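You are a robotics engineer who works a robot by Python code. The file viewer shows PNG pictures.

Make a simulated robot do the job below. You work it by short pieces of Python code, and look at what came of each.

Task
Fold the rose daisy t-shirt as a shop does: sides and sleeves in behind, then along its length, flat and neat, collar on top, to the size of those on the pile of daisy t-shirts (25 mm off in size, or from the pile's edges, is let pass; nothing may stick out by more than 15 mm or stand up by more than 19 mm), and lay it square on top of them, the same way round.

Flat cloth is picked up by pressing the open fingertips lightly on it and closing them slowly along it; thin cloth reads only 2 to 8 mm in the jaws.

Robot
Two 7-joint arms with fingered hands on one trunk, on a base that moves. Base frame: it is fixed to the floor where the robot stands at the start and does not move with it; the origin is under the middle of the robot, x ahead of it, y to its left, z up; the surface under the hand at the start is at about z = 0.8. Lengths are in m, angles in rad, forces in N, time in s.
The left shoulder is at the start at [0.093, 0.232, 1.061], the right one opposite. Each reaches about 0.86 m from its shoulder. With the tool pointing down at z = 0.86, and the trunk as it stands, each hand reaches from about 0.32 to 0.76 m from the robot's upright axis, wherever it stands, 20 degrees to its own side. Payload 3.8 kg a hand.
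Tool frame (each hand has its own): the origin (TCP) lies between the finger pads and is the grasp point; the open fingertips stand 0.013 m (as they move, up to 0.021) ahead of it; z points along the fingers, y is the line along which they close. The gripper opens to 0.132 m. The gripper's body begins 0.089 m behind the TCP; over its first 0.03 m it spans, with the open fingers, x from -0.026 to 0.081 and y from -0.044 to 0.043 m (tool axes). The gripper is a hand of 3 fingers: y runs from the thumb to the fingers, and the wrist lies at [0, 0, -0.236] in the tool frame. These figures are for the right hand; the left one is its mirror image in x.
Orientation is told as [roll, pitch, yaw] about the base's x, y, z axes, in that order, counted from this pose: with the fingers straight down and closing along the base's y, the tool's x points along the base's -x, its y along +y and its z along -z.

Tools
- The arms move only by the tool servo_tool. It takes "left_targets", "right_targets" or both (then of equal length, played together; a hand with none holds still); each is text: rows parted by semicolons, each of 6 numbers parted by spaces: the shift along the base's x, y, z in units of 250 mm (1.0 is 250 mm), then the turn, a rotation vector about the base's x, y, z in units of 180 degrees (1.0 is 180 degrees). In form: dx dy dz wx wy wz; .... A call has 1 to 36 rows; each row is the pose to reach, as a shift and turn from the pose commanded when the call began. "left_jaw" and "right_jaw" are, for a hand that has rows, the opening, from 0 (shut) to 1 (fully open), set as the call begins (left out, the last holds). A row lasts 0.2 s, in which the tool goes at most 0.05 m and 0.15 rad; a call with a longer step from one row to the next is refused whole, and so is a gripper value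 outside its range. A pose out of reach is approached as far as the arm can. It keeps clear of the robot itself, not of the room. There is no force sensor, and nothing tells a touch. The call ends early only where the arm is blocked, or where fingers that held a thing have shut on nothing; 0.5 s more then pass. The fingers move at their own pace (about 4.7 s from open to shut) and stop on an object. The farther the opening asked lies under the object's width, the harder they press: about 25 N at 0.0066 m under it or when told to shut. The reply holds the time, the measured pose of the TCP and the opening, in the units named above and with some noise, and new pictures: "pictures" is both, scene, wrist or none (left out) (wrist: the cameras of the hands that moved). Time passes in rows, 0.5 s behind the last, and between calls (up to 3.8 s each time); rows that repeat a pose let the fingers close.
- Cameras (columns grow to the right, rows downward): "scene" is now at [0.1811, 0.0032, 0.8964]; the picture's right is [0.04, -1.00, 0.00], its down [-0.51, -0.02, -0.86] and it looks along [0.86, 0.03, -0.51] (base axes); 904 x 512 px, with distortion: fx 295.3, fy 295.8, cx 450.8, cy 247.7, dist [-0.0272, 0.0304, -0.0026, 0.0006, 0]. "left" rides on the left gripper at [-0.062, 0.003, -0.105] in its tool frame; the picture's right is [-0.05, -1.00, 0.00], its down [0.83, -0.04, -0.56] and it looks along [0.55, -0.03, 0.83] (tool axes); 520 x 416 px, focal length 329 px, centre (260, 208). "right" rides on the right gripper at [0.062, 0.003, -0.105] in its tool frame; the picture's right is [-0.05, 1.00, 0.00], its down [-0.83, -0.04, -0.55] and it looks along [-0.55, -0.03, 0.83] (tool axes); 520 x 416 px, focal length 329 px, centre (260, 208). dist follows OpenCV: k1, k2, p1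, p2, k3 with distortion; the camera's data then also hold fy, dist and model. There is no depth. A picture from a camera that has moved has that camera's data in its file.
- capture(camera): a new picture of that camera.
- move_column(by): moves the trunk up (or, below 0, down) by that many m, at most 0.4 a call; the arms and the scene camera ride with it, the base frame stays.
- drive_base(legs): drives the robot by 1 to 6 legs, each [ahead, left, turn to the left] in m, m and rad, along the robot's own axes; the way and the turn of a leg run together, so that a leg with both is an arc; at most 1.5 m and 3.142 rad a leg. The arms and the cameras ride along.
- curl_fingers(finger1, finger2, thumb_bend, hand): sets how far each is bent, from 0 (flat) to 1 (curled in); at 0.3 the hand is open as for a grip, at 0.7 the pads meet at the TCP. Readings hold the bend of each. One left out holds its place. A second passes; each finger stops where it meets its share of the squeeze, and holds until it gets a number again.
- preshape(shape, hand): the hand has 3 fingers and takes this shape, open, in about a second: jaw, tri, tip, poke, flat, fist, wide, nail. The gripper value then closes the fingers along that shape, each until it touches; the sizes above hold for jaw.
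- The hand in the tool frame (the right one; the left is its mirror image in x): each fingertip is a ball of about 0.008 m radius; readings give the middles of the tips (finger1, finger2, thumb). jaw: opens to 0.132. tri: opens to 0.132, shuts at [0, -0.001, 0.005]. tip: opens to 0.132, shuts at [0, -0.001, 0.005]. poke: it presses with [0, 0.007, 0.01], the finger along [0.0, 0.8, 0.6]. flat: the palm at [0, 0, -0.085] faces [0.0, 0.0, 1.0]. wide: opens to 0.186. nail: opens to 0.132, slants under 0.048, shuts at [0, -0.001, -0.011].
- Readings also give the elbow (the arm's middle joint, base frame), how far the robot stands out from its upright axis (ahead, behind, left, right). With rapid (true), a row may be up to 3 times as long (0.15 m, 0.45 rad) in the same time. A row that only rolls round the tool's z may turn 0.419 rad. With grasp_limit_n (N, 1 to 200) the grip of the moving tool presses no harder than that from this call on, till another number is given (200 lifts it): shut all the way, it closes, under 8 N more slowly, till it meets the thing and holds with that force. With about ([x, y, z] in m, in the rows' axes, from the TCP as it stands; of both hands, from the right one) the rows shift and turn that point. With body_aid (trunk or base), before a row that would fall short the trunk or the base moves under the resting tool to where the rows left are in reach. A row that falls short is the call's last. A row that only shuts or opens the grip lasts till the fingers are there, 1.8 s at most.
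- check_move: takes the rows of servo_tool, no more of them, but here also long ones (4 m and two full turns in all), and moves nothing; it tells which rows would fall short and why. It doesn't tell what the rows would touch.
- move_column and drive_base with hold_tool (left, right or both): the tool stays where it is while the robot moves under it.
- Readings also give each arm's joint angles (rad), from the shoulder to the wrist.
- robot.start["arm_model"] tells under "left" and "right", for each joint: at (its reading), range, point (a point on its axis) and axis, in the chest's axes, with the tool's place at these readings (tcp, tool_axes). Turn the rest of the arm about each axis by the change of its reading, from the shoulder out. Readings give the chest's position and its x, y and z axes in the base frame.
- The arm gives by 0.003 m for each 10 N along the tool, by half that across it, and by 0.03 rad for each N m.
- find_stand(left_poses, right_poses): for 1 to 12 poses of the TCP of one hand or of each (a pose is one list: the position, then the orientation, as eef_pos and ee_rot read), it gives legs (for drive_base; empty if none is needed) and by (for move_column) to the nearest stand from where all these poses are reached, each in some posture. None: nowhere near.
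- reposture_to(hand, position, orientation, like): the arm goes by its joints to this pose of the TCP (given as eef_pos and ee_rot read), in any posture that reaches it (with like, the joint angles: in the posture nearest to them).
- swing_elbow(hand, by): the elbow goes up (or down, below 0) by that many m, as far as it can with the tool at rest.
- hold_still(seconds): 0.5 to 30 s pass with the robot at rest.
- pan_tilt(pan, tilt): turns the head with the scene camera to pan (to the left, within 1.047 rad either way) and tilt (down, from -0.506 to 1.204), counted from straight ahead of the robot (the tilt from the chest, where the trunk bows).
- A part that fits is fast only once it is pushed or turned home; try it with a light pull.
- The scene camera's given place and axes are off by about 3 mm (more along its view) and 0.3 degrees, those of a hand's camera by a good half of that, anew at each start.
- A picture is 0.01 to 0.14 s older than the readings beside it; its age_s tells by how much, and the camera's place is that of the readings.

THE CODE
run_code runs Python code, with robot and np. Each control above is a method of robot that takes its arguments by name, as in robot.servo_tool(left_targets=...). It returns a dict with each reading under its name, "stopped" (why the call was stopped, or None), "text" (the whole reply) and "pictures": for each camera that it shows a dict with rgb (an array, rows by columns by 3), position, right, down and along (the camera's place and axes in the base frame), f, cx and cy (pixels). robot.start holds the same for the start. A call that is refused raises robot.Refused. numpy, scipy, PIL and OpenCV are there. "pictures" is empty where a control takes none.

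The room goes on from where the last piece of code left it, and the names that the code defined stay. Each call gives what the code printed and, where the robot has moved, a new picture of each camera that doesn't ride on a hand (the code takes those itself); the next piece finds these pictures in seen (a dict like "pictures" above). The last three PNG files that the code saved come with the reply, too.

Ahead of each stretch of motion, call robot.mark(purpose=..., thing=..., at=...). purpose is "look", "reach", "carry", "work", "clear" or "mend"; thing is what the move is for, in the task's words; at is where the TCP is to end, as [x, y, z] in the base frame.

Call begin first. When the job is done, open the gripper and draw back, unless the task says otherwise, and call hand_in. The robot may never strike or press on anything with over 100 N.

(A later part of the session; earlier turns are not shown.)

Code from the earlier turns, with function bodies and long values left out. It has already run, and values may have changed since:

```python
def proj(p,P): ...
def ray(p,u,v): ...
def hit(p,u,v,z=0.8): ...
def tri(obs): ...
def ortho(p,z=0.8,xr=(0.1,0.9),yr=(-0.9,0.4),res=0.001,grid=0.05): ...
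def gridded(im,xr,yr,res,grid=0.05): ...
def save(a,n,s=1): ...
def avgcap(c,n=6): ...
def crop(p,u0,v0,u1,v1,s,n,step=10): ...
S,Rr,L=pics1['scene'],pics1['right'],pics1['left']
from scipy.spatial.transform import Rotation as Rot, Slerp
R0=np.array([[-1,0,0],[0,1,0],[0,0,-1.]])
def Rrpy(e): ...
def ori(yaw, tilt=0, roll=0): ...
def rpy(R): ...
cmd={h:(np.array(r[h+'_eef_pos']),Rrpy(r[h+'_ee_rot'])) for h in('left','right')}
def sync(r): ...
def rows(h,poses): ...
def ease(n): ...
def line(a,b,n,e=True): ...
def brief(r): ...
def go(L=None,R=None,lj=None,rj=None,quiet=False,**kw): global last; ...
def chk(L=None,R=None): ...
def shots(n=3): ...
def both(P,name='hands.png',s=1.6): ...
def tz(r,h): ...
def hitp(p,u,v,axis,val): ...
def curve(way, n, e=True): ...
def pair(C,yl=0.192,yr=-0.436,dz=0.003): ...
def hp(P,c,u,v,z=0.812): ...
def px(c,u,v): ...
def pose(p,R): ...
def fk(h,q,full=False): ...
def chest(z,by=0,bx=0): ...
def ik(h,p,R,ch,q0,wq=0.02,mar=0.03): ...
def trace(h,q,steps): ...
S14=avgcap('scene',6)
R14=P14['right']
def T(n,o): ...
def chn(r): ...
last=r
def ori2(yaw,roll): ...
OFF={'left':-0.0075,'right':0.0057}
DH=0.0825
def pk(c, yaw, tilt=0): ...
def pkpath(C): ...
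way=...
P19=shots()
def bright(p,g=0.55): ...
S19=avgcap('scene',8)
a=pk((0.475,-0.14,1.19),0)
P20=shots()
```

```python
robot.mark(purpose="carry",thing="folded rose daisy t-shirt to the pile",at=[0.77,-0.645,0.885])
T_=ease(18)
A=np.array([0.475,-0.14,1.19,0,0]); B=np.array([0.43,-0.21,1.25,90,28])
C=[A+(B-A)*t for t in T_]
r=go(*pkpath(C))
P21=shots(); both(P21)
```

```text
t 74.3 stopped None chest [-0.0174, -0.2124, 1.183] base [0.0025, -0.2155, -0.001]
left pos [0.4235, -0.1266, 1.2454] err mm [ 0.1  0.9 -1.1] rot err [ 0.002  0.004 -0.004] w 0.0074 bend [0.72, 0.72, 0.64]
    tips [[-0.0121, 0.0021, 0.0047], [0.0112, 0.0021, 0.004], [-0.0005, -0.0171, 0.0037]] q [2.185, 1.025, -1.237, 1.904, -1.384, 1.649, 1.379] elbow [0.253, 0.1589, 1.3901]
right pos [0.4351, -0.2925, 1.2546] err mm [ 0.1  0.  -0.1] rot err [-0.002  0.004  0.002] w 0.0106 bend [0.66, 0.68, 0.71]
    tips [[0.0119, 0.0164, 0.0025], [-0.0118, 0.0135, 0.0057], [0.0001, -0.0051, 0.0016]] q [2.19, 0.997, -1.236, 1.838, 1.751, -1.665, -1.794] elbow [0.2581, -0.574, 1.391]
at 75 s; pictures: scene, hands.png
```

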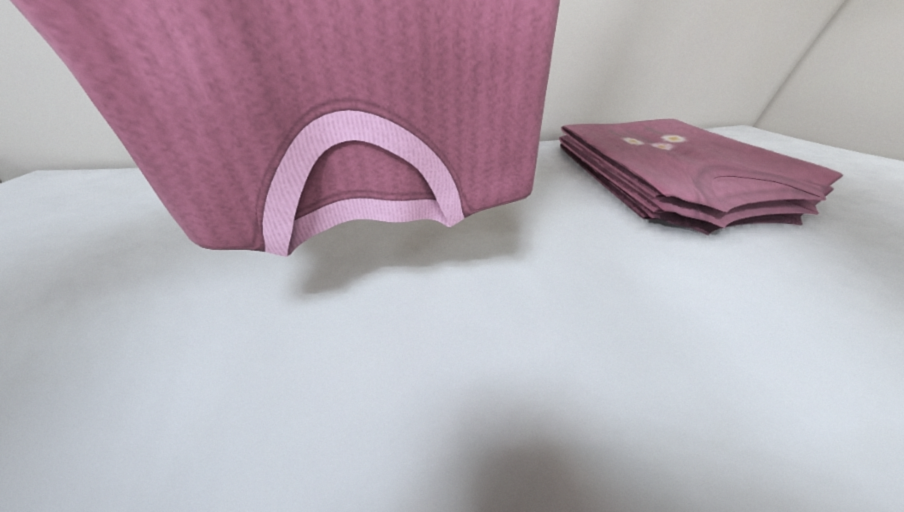

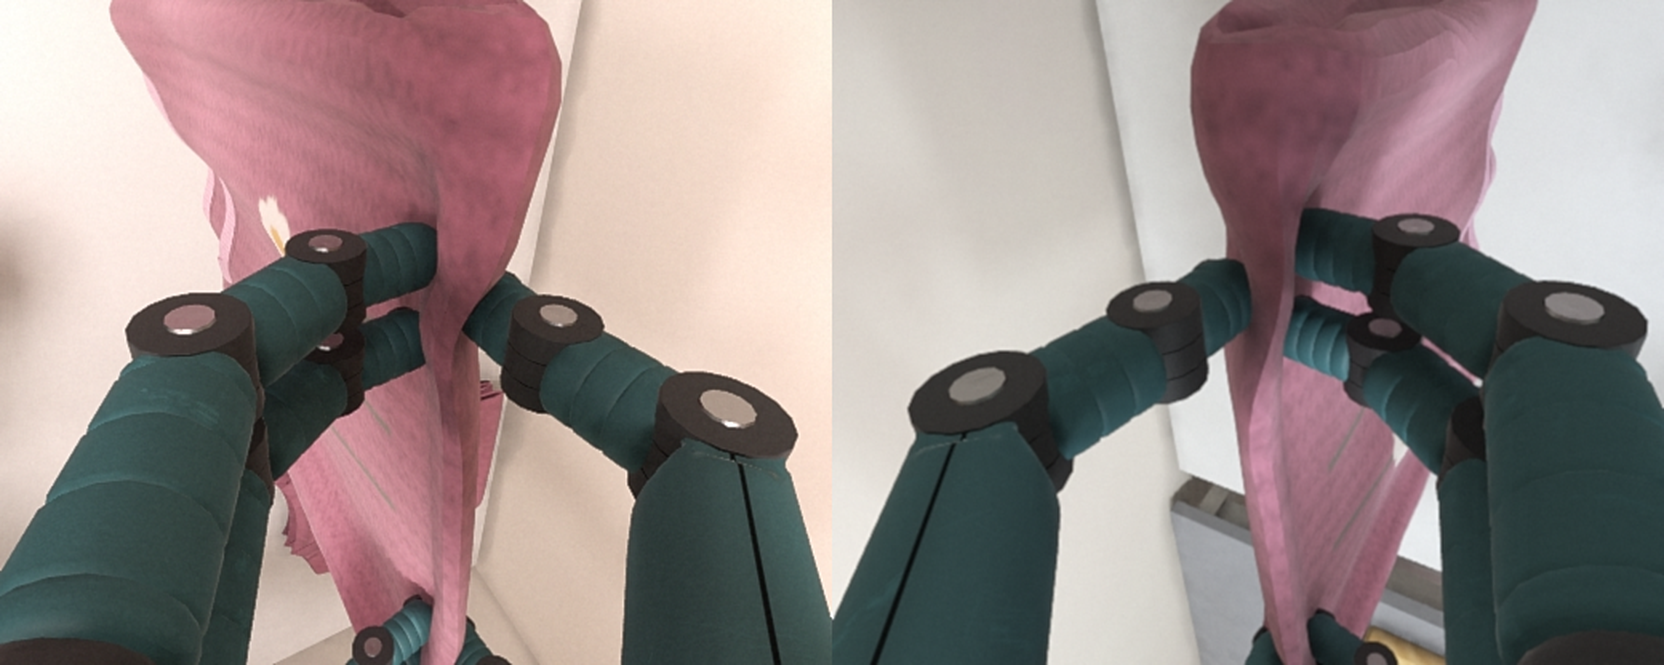

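```python
print(last['stands out'])
r=robot.drive_base(legs=[[0,-0.455,0]]); last=r; sync(r); brief(r); print(r['stands out'])
P22=shots(4); both(P22)
```

```text
[0.47, 0.28, 0.43, 0.42]
t 80.2 stopped None chest [-0.0177, -0.6563, 1.1833] base [0.0005, -0.6559, -0.007]
left pos [0.4238, -0.5726, 1.2454] err mm [0. 0. 0.] rot err [0. 0. 0.] w 0.0074 bend [0.72, 0.72, 0.64]
    tips [[-0.0121, 0.0021, 0.0047], [0.0112, 0.0021, 0.004], [-0.0005, -0.0171, 0.0037]] q [2.185, 1.025, -1.237, 1.902, -1.382, 1.649, 1.377] elbow [0.2539, -0.2851, 1.3901]
right pos [0.434, -0.7386, 1.2541] err mm [0. 0. 0.] rot err [0. 0. 0.] w 0.0106 bend [0.66, 0.68, 0.71]
    tips [[0.0119, 0.0164, 0.0025], [-0.0118, 0.0135, 0.0057], [0.0001, -0.0051, 0.0016]] q [2.189, 0.997, -1.237, 1.84, 1.751, -1.665, -1.791] elbow [0.2558, -1.0191, 1.3908]
[0.47, 0.28, 0.43, 0.42]
at 81 s; pictures: scene, hands.png
```

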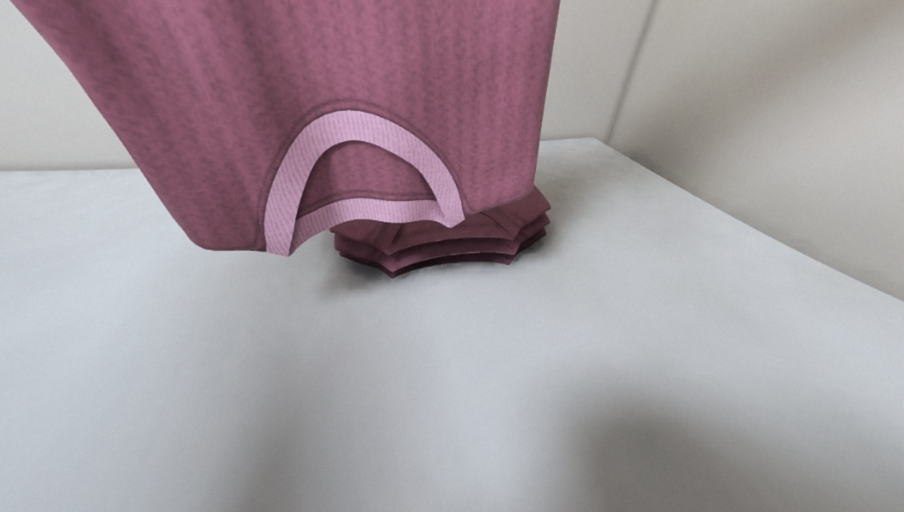

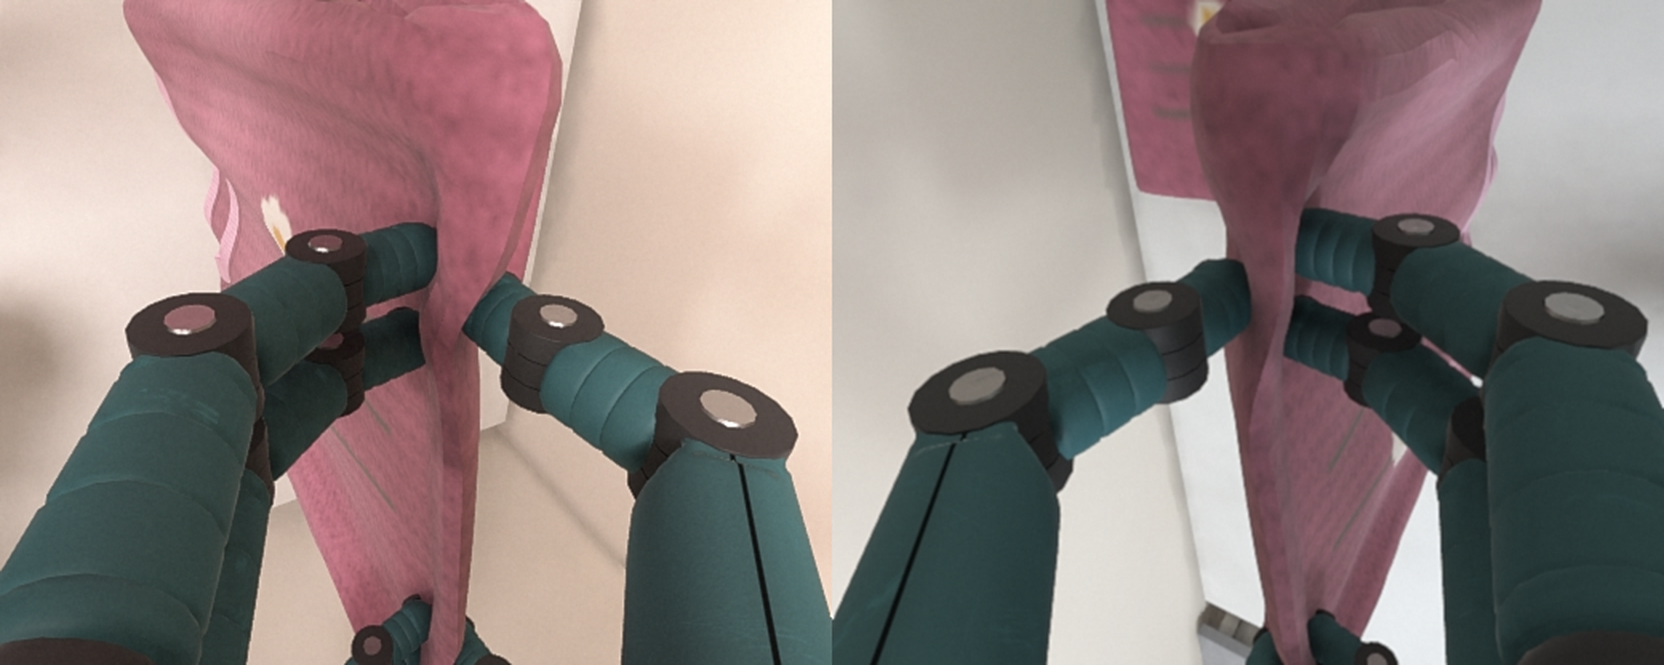

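```python
S22=avgcap('scene',8)
crop(bright(S22,0.6),310,170,570,290,6,'a.png',10)
print('pile fold L from right cam',hp(P22,'right',1138,190,0.854),hp(P22,'right',1215,200,0.854),hp(P22,'right',1107,5,0.854))
for n,(u,v) in dict(tipL=(287,256),tipR=(452,227),shL=(200,247),shR=(531,195)).items():
    print(n,[hitp(S22,u,v,0,x) for x in(0.41,0.43,0.45)])
print(hit(S22,590,138,0.8))
```

```text
pile fold L from right cam [ 0.8037 -0.5958  0.854 ] [ 0.6942 -0.596   0.854 ] [ 0.8023 -0.7875  0.854 ]
tipL [array([ 0.41  , -0.5727,  0.8882]), array([ 0.43  , -0.5634,  0.873 ]), array([ 0.45  , -0.5542,  0.8578])]
tipR [array([ 0.41  , -0.7189,  0.8983]), array([ 0.43  , -0.7231,  0.8841]), array([ 0.45  , -0.7273,  0.8698])]
shL [array([ 0.41  , -0.5143,  0.9073]), array([ 0.43  , -0.4998,  0.8939]), array([ 0.45  , -0.4852,  0.8804])]
shR [array([ 0.41  , -0.7919,  0.9232]), array([ 0.43  , -0.8027,  0.9112]), array([ 0.45  , -0.8136,  0.8992])]
[ 0.86109342 -1.17086719  0.8       ]
at 82 s; pictures: a.png
```

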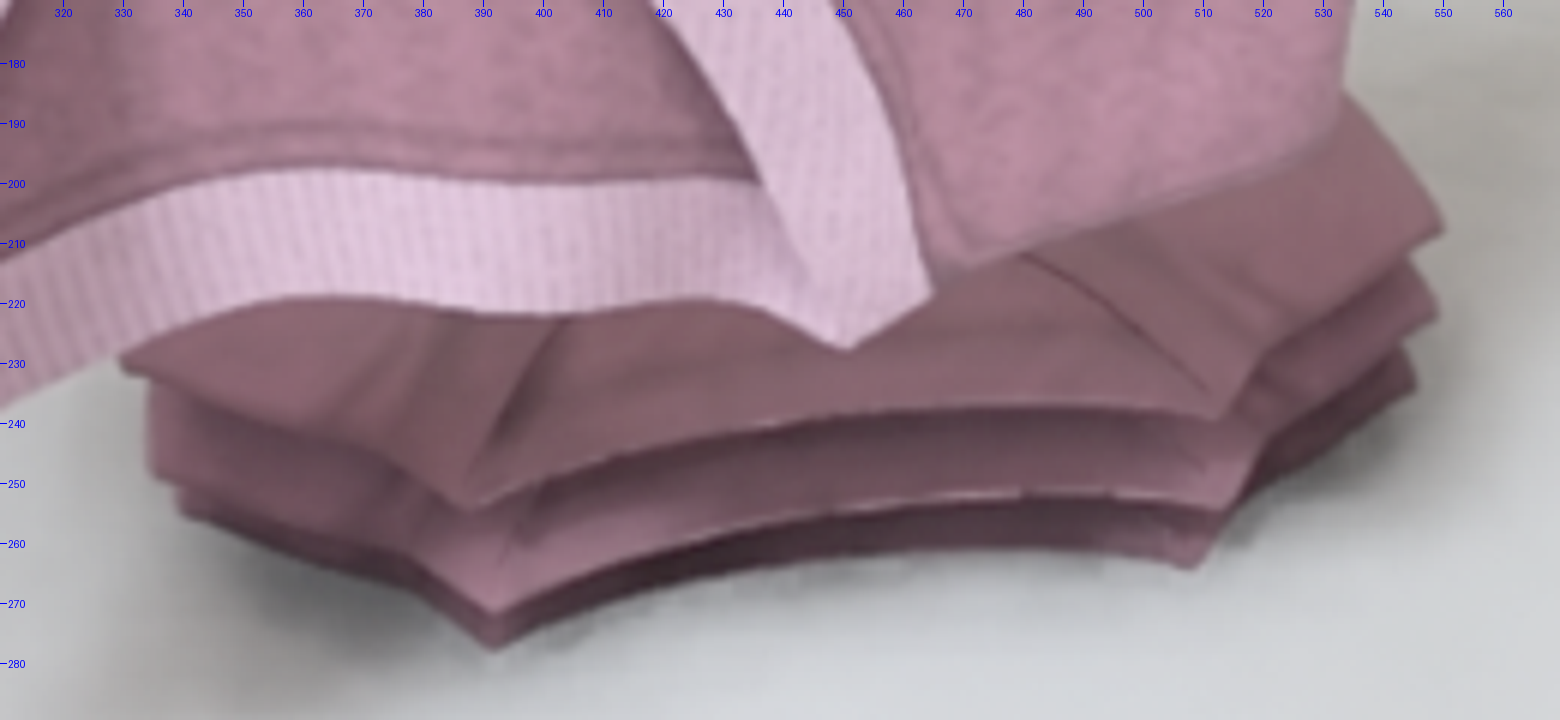

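```python
T('collar tip L',[(S,565,188),(Rr,19,119),(S14,725,211.5),(R14,*px('right',1049,157)),(S22,388,254.5)])
T('collar tip R',[(S,595.5,174),(S14,825,198),(S22,512.5,239)])
T('shoulder L',[(S,530,185.5),(Rr,71,148),(S14,662,194),(R14,*px('right',998,294)),(S22,329.5,231)])
T('shoulder R',[(S,594.5,161.5),(S14,842,174),(S22,550,207)])
for n,u,v,z in [('tipL',388,254.5,0.845),('tipR',512.5,239,0.845),('shL',329.5,231,0.853),('shR',550,207,0.853),('3tipL',392,278,0.805),('3tipR',508,264,0.805)]: print(n,hit(S22,u,v,z).round(4))
yc=-0.732
way=[(0.415,yc,1.23,90,28),(0.43,yc,1.2,90,28),(0.5,yc,1.135,90,28),(0.58,yc,1.065,90,28),(0.64,yc,1.01,90,28),(0.70,yc,0.955,90,30),(0.74,yc,0.915,90,30),(0.775,yc,0.89,90,30)]
chk(*pkpath(way))
```

```text
collar tip L [ 0.4504 -0.6515  0.8425] [0.0011, 0.0048, 0.002, 0.004, 0.0035]
collar tip R [ 0.4503 -0.8008  0.8423] [0.0013, 0.0014, 0.0003]
shoulder L [ 0.4932 -0.5874  0.8526] [0.0036, 0.0043, 0.0028, 0.0009, 0.0032]
shoulder R [ 0.4856 -0.8636  0.8549] [0.0014, 0.0015, 0.0021]
tipL [ 0.4475 -0.6552  0.845 ]
tipR [ 0.4466 -0.7989  0.845 ]
shL [ 0.4942 -0.5903  0.853 ]
shR [ 0.4922 -0.867   0.853 ]
3tipL [ 0.4516 -0.6547  0.805 ]
3tipR [ 0.4474 -0.7988  0.805 ]
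left hand would fall short: row 7, 8 (row 7: the arm is stretched; short by 0.019 m and 0.0 rad; the last pose is in reach with the trunk moved by -0.1 m; with body_aid the robot looks for a place from which the rows are in reach)
right hand would fall short: row 8 (row 8: the arm is stretched; short by 0.031 m and 0.0 rad; the last pose is in reach with the trunk moved by -0.15 m; with body_aid the robot looks for a place from which the rows are in reach)
left fingertips at the last pose, as now bent (base frame): [[0.769, -0.636, 0.882], [0.769, -0.66, 0.882], [0.785, -0.648, 0.893]]
right fingertips at the last pose, as now bent (base frame): [[0.768, -0.825, 0.885], [0.771, -0.801, 0.884], [0.785, -0.813, 0.896]]
at 82 s; pictures: scene
```

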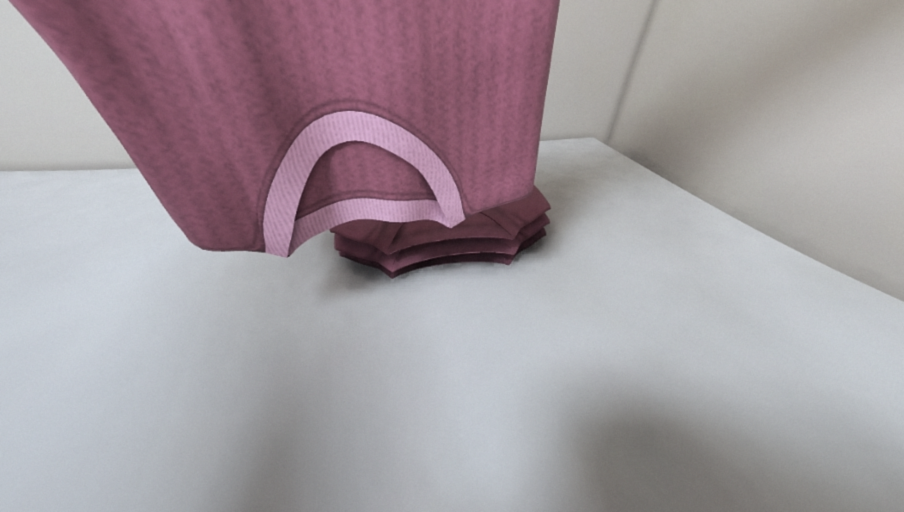

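```python
robot.mark(purpose="carry",thing="folded rose daisy t-shirt onto the pile",at=[0.78,-0.65,0.885])
yc=-0.733
A=np.array([0.429,-0.6556,1.25,89.6,28]); B=np.array([0.425,yc,1.22,90,28])
C=[A+(B-A)*t for t in ease(7)]
C+=[(x,yc,z,90,t) for x,z,t in curve([(0.425,1.22,28),(0.43,1.19,28),(0.455,1.168,28),(0.52,1.128,28),(0.57,1.095,28)],13)]
r=go(*pkpath(C))
P23=shots(4); both(P23)
crop(bright(avgcap('scene',5),0.7),270,40,600,290,4,'a.png',20)
```

```text
t 86.2 stopped None chest [-0.0175, -0.6554, 1.1831] base [0.0005, -0.6556, -0.007]
left pos [0.5632, -0.6498, 1.0914] err mm [-0.2  0.7 -0.1] rot err [-0.    -0.005 -0.004] w 0.0074 bend [0.72, 0.72, 0.64]
    tips [[-0.0121, 0.0021, 0.0047], [0.0112, 0.0021, 0.004], [-0.0005, -0.0171, 0.0037]] q [1.955, 0.654, -1.454, 1.508, -1.707, 1.361, 1.304] elbow [0.3291, -0.3771, 1.3081]
right pos [0.5749, -0.8141, 1.0994] err mm [-0.1  1.4 -0.3] rot err [-0.002 -0.     0.001] w 0.0106 bend [0.66, 0.68, 0.71]
    tips [[0.0119, 0.0164, 0.0025], [-0.0118, 0.0135, 0.0057], [0.0001, -0.0051, 0.0016]] q [1.826, 1.026, -1.377, 1.676, 1.435, -1.344, -2.063] elbow [0.287, -1.0551, 1.2951]
at 87 s; pictures: scene, hands.png, a.png
```

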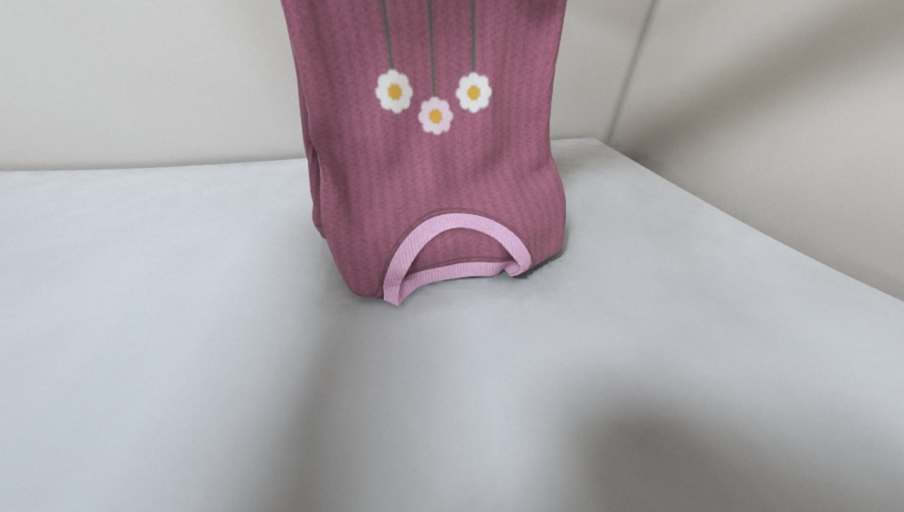

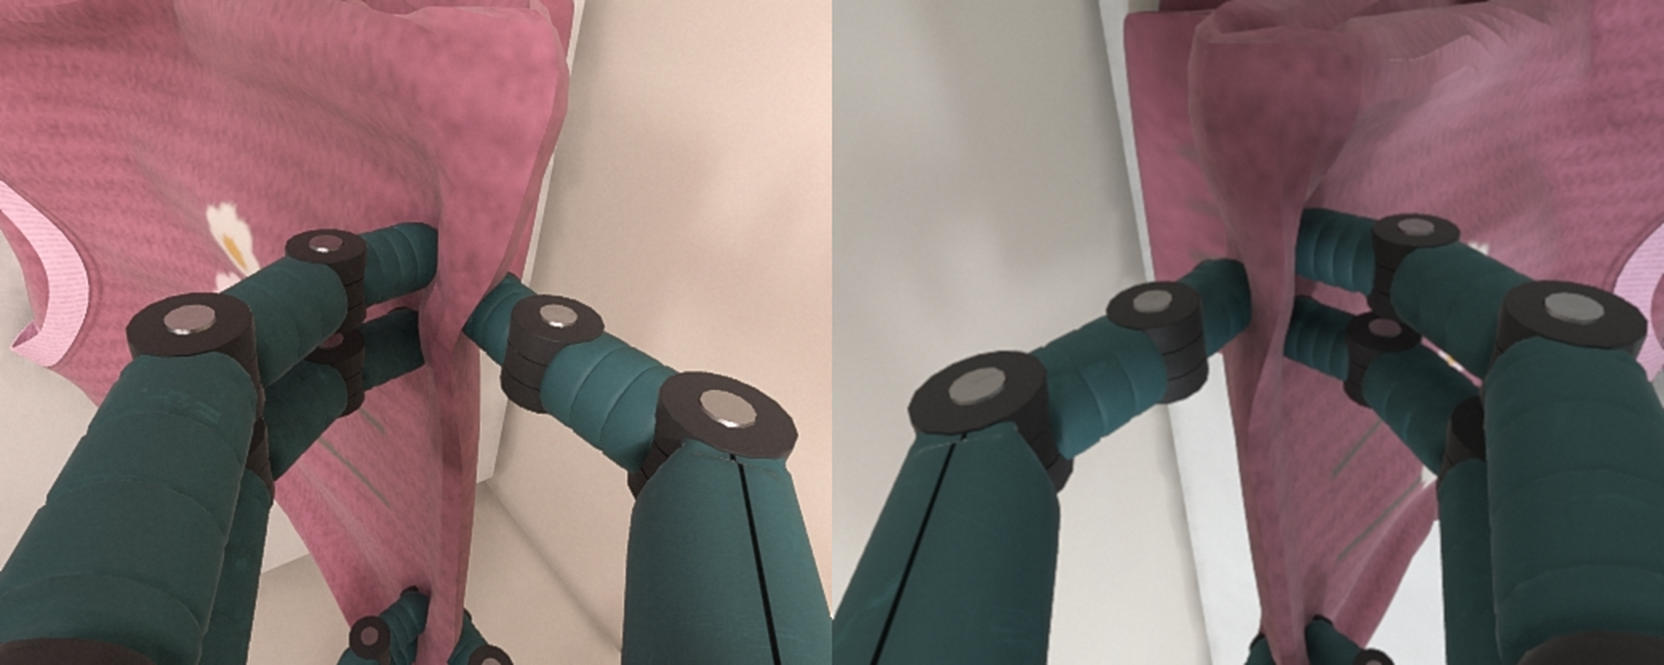

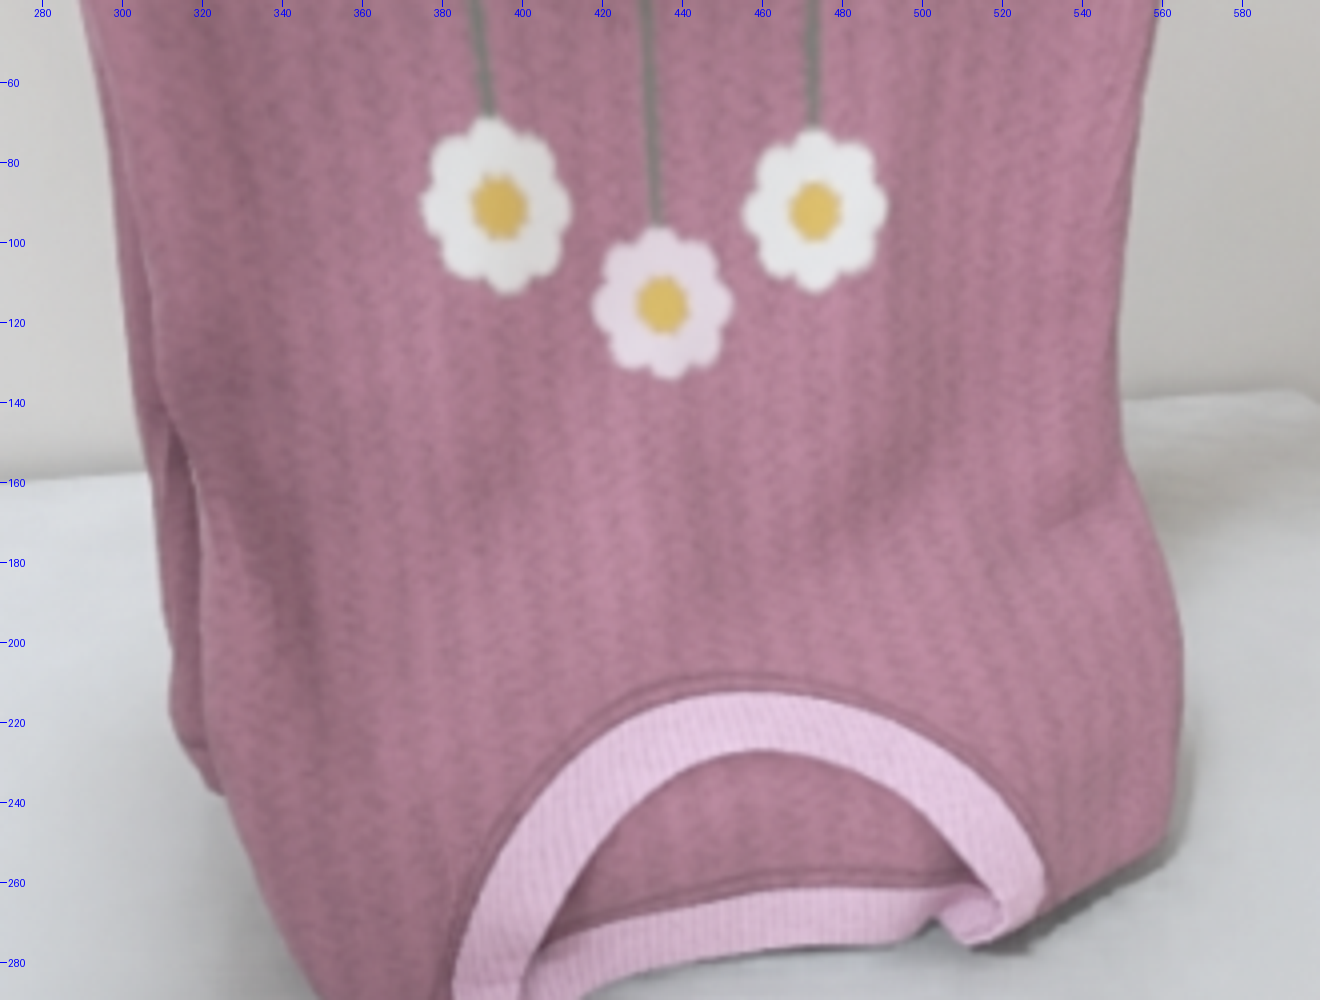

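```python
C=[(x,yc,z,90,t) for x,z,t in curve([(0.57,1.095,28),(0.63,1.048,28),(0.685,0.997,30)],8)]
r=go(*pkpath(C)); print(r['stands out'])
P24=shots(4); both(P24)
crop(bright(avgcap('scene',5),0.7),270,40,600,310,4,'a.png',20)
```

```text
t 89.5 stopped None chest [-0.0173, -0.6554, 1.1829] base [0.0005, -0.6556, -0.007]
left pos [0.6782, -0.6498, 0.9933] err mm [-0.3  0.7  0. ] rot err [-0.001  0.002  0.002] w 0.0074 bend [0.72, 0.72, 0.64]
    tips [[-0.0121, 0.0021, 0.0047], [0.0112, 0.0021, 0.004], [-0.0005, -0.0171, 0.0037]] q [1.78, 0.391, -1.508, 0.922, -1.784, 1.136, 0.997] elbow [0.3478, -0.4409, 1.2269]
right pos [0.69, -0.8139, 1.0022] err mm [0.1 1.6 0.4] rot err [-0.002  0.007 -0.002] w 0.0106 bend [0.66, 0.68, 0.71]
    tips [[0.0119, 0.0164, 0.0025], [-0.0118, 0.0135, 0.0057], [0.0001, -0.0051, 0.0016]] q [1.679, 0.744, -1.438, 1.14, 1.353, -1.114, -2.309] elbow [0.3319, -0.9891, 1.229]
[0.72, 0.28, 0.3, 0.41]
at 90 s; pictures: scene, hands.png, a.png
```

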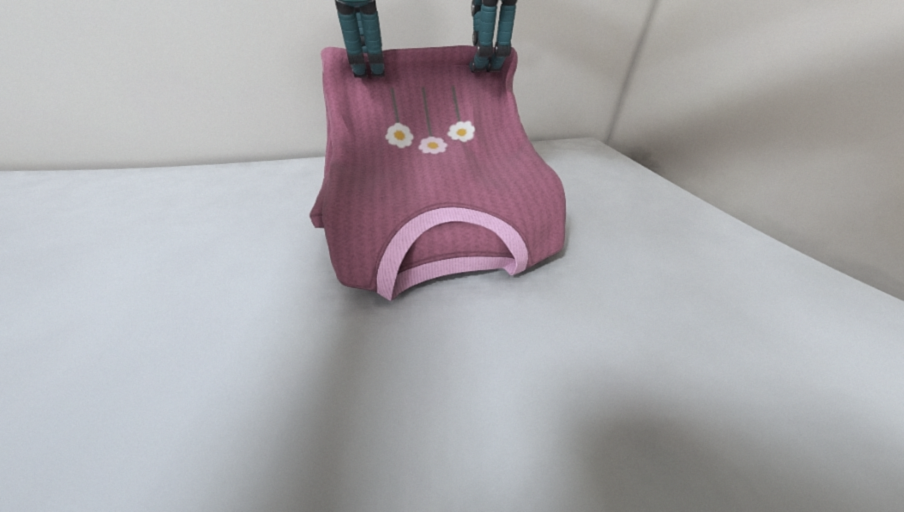

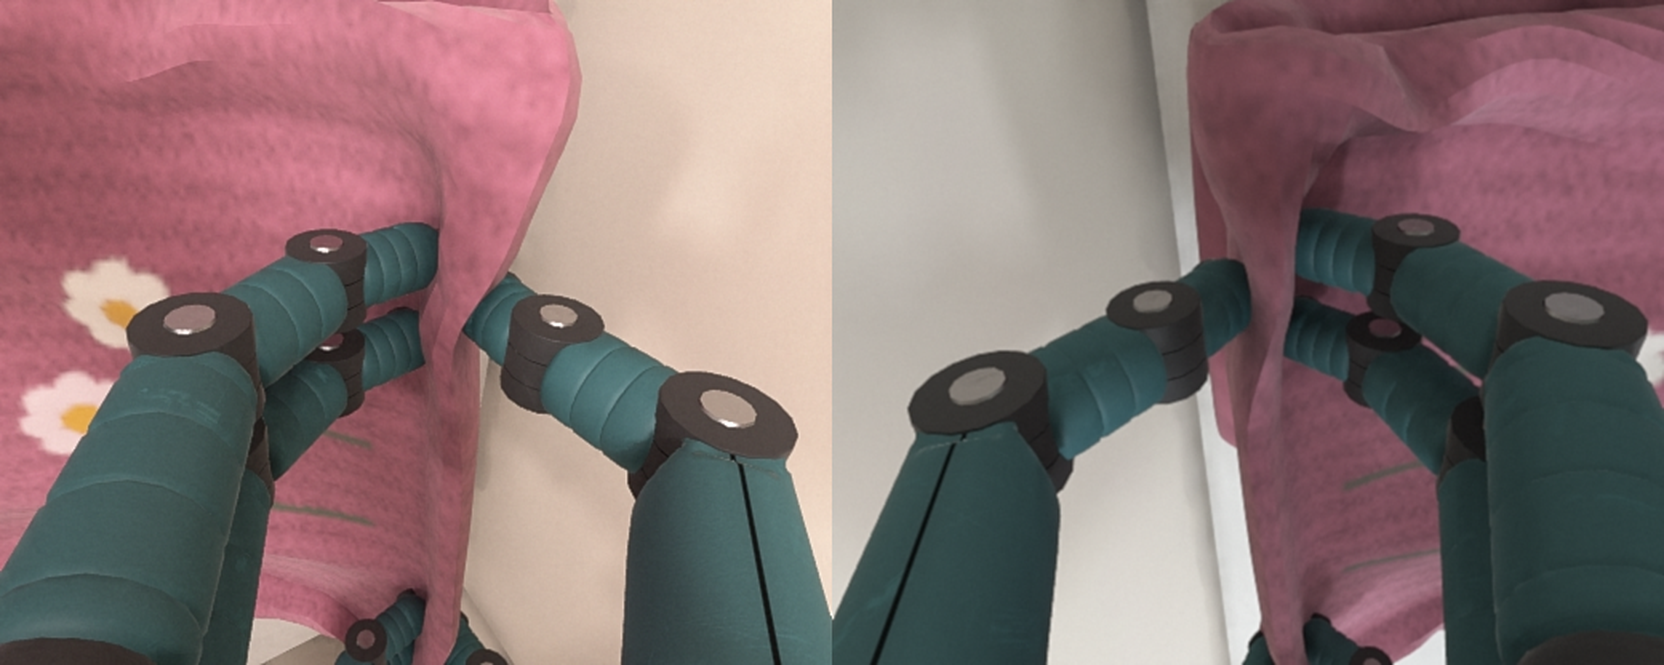

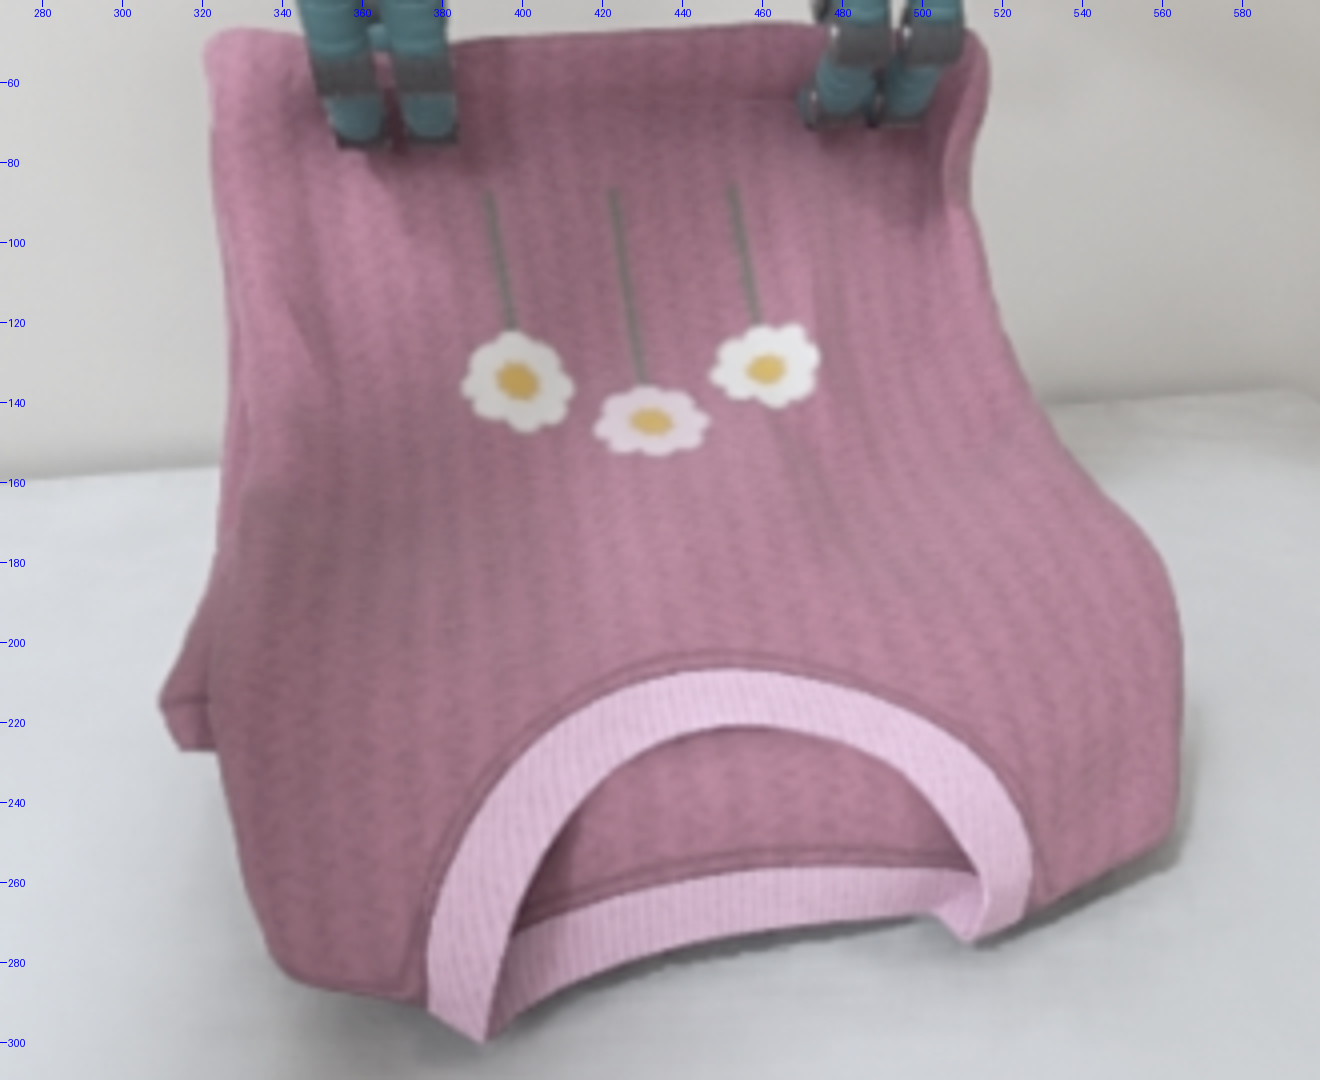

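```python
S24=P24['scene']
T('daisy L',[(S24,398.5,134.5),(P24['left'],*px('left',120,317))])
T('daisy M',[(S24,432,144.5),(P24['left'],*px('left',80,418))])
for n,u,v in [('hem corner',309.5,215),('hem corner low',315,226),('tipL',390,300),('tipR',512,274),('shL',339,282),('shR',563,248),('hump R',560,178),('side L',323,180)]:
    print(n,[hit(S24,u,v,z).round(3) for z in (0.84,0.86,0.88,0.90)])
```

```text
daisy L [ 0.6163 -0.6834  0.9164] [0.0026, 0.0026]
daisy M [ 0.5946 -0.7267  0.9062] [0.0032, 0.0032]
hem corner [array([ 0.556, -0.555,  0.84 ]), array([ 0.522, -0.566,  0.86 ]), array([ 0.488, -0.577,  0.88 ]), array([ 0.454, -0.588,  0.9  ])]
hem corner low [array([ 0.528, -0.566,  0.84 ]), array([ 0.496, -0.576,  0.86 ]), array([ 0.465, -0.586,  0.88 ]), array([ 0.434, -0.596,  0.9  ])]
tipL [array([ 0.385, -0.654,  0.84 ]), array([ 0.367, -0.656,  0.86 ]), array([ 0.349, -0.658,  0.88 ]), array([ 0.331, -0.659,  0.9  ])]
tipR [array([ 0.395, -0.78 ,  0.84 ]), array([ 0.376, -0.77 ,  0.86 ]), array([ 0.357, -0.76 ,  0.88 ]), array([ 0.338, -0.75 ,  0.9  ])]
shL [array([ 0.419, -0.604,  0.84 ]), array([ 0.398, -0.611,  0.86 ]), array([ 0.377, -0.617,  0.88 ]), array([ 0.355, -0.624,  0.9  ])]
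shR [array([ 0.424, -0.853,  0.84 ]), array([ 0.402, -0.836,  0.86 ]), array([ 0.381, -0.819,  0.88 ]), array([ 0.359, -0.802,  0.9  ])]
hump R [array([ 0.591, -0.936,  0.84 ]), array([ 0.554, -0.912,  0.86 ]), array([ 0.516, -0.887,  0.88 ]), array([ 0.479, -0.862,  0.9  ])]
side L [array([ 0.661, -0.559,  0.84 ]), array([ 0.617, -0.57 ,  0.86 ]), array([ 0.573, -0.58 ,  0.88 ]), array([ 0.53 , -0.591,  0.9  ])]
at 90 s; pictures: none, as the robot has not moved
```

```python
r=robot.move_column(by=-0.11,hold_tool='both'); last=r; brief(r); print(r['stands out'],r['head pan, tilt'])
way=[(0.72,yc,0.96,90,30),(0.76,yc,0.92,90,30),(0.785,yc,0.895,90,30),(0.80,yc,0.89,90,32)]
chk(*pkpath(way))
```

```text
t 92.5 stopped None chest [0.0419, -0.6557, 1.0681] base [0.0005, -0.6556, -0.007]
left pos [0.6782, -0.6501, 0.9952] err mm [-0.3  0.4  2. ] rot err [-0.003 -0.     0.   ] w 0.0072 bend [0.72, 0.72, 0.64]
    tips [[-0.0121, 0.0021, 0.0047], [0.0112, 0.0021, 0.004], [-0.0005, -0.0171, 0.0037]] q [2.276, 0.67, -1.407, 1.26, -1.761, 1.4, 1.121] elbow [0.3989, -0.399, 1.1711]
right pos [0.6895, -0.814, 1.0034] err mm [-0.4  1.5  1.6] rot err [-0.002  0.004  0.   ] w 0.0106 bend [0.66, 0.68, 0.71]
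    tips [[0.0119, 0.0164, 0.0025], [-0.0122, 0.0137, 0.0044], [0.0001, -0.0051, 0.0016]] q [2.154, 1.019, -1.304, 1.433, 1.381, -1.398, -2.225] elbow [0.3702, -1.0279, 1.158]
[0.72, 0.28, 0.32, 0.44] [-0.199, 0.679]
every row is in reach
left fingertips at the last pose, as now bent (base frame): [[0.794, -0.637, 0.882], [0.794, -0.661, 0.882], [0.81, -0.649, 0.893]]
right fingertips at the last pose, as now bent (base frame): [[0.793, -0.826, 0.884], [0.796, -0.802, 0.885], [0.81, -0.814, 0.896]]
at 93 s; pictures: scene
```

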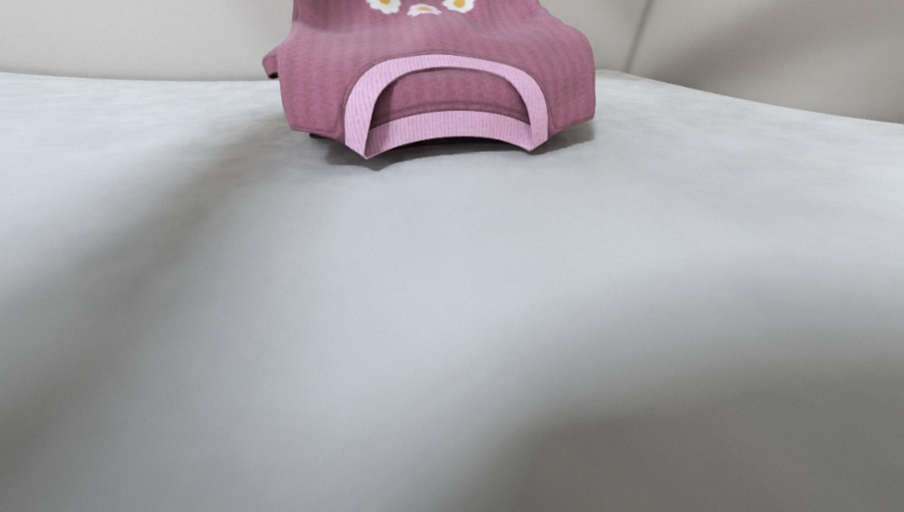

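```python
r=robot.pan_tilt(pan=-0.15,tilt=0.2); last=r
S25=avgcap('scene',8); print(S25['position'])
crop(bright(S25,0.7),270,110,620,340,4,'a.png',20)
```

```text
[ 0.1858 -0.6701  0.9511]
at 98 s; pictures: scene, a.png
```

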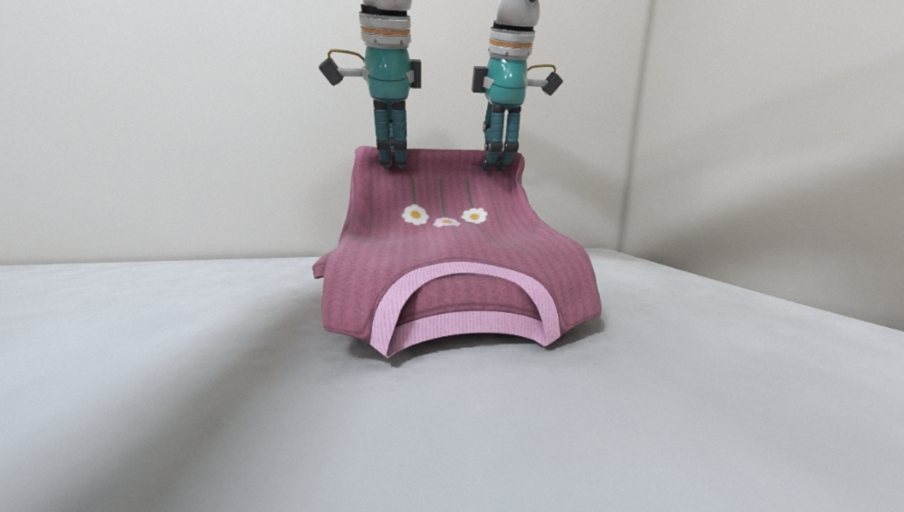

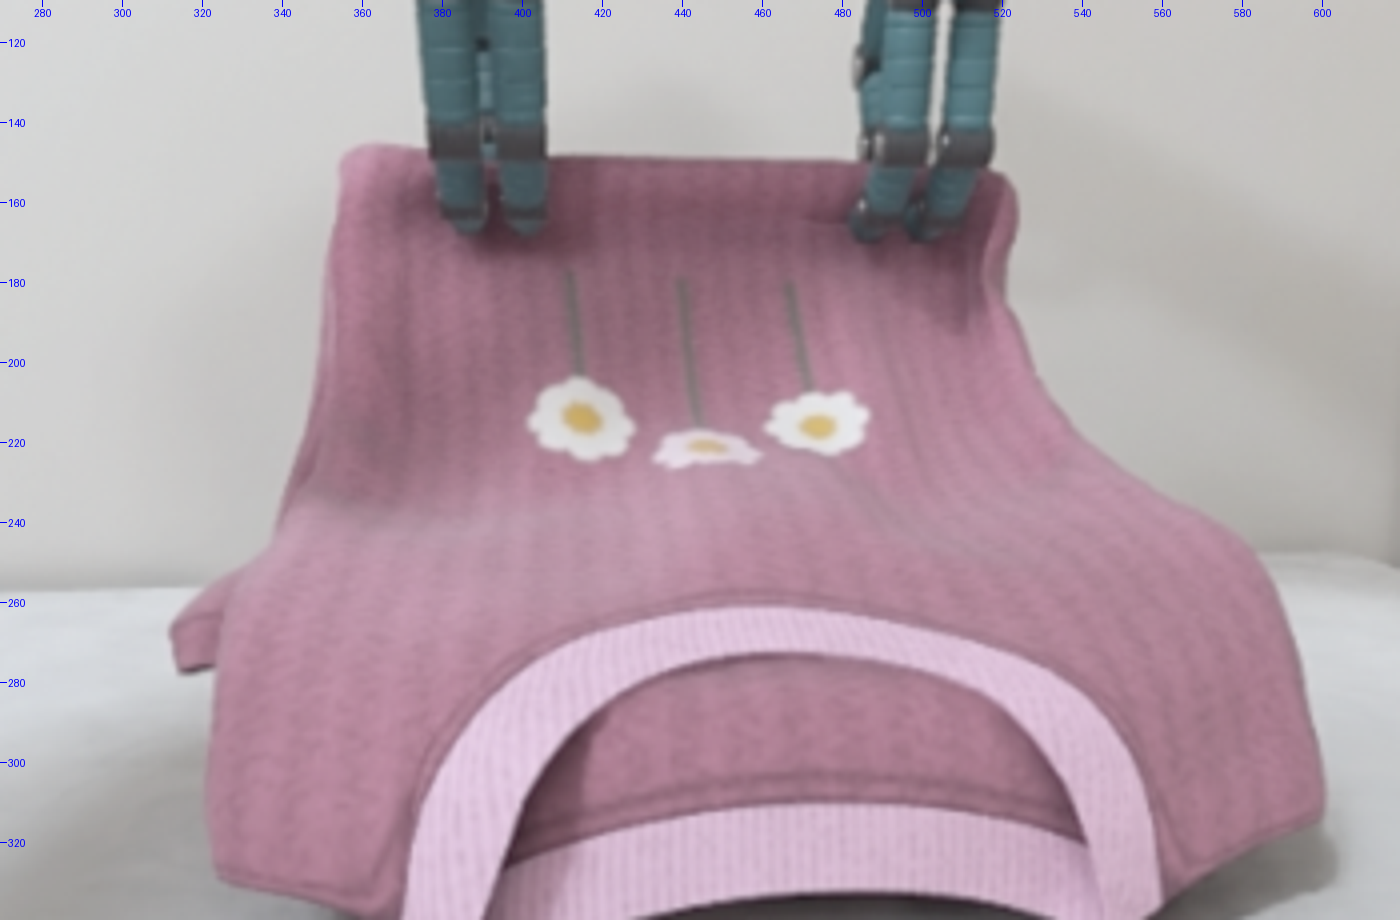

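```python
T('hem corner',[(S24,309.5,215),(S25,311.5,266)])
T('hem corner low',[(S24,315,226),(S25,314.5,277)])
T('tipL',[(S24,390,300),(S25,388,357)])
T('tipR',[(S24,512,274),(S25,547,347)])
T('shL',[(S24,339,282),(S25,324,329)])
T('shR',[(S24,562,249),(S25,600,314)])
T('collar front',[(S24,453,206.5),(S25,461,261)])
T('daisy M',[(S24,432,144.5),(S25,446,221)])
T('daisy R',[(S24,461,131.5),(S25,474,216)])
T('ridge L',[(S24,321,52),(S25,354.5,150)])
T('ridge R',[(S24,516,55),(S25,523,160)])
```

```text
hem corner [ 0.5048 -0.5712  0.8702] [0.0003, 0.0003]
hem corner low [ 0.495  -0.5761  0.8609] [0.0003, 0.0003]
tipL [ 0.4057 -0.6525  0.8174] [0.0005, 0.0005]
tipR [ 0.4362 -0.8037  0.7959] [0.0025, 0.0025]
shL [ 0.4211 -0.6028  0.8381] [0.0011, 0.0011]
shR [ 0.4383 -0.8627  0.8254] [0.0001, 0.0001]
collar front [ 0.4812 -0.7309  0.8758] [0.004, 0.004]
daisy M [ 0.6066 -0.7297  0.9039] [0.0011, 0.0011]
daisy R [ 0.6453 -0.7805  0.9067] [0.0015, 0.0015]
ridge L [ 0.6858 -0.5964  1.0086] [0.0013, 0.0013]
ridge R [ 0.6984 -0.8786  0.9984] [0.0004, 0.0004]
at 98 s; pictures: none, as the robot has not moved
```

```python
yc2=-0.730
C=[(x,yc+(yc2-yc)*min(1,(x-0.685)/0.08),z,90,t) for x,z,t in curve([(0.685,0.997,30),(0.73,0.974,30),(0.765,0.938,30),(0.787,0.90,30)],10)]
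r=go(*pkpath(C))
P26=shots(4); both(P26)
crop(bright(avgcap('scene',6),0.7),300,150,600,350,5,'a.png',20)
```

```text
t 103.0 stopped None chest [0.042, -0.6557, 1.0682] base [0.0005, -0.6556, -0.007]
left pos [0.7802, -0.6464, 0.8959] err mm [-0.3  1.1 -0.3] rot err [-0.001 -0.001 -0.003] w 0.0072 bend [0.72, 0.72, 0.64]
    tips [[-0.0121, 0.0021, 0.0047], [0.0112, 0.0021, 0.004], [-0.0005, -0.0171, 0.0037]] q [2.128, 0.333, -1.419, 0.515, -1.77, 1.157, 0.705] elbow [0.4051, -0.4921, 1.0957]
right pos [0.7918, -0.8113, 0.9047] err mm [-0.1  1.2 -0.1] rot err [0.002 0.004 0.   ] w 0.0106 bend [0.66, 0.68, 0.71]
    tips [[0.0119, 0.0164, 0.0025], [-0.0111, 0.0126, 0.0053], [0.0001, -0.0051, 0.0016]] q [2.021, 0.703, -1.309, 0.824, 1.326, -1.176, -2.525] elbow [0.4071, -0.9451, 1.096]
at 104 s; pictures: scene, hands.png, a.png
```

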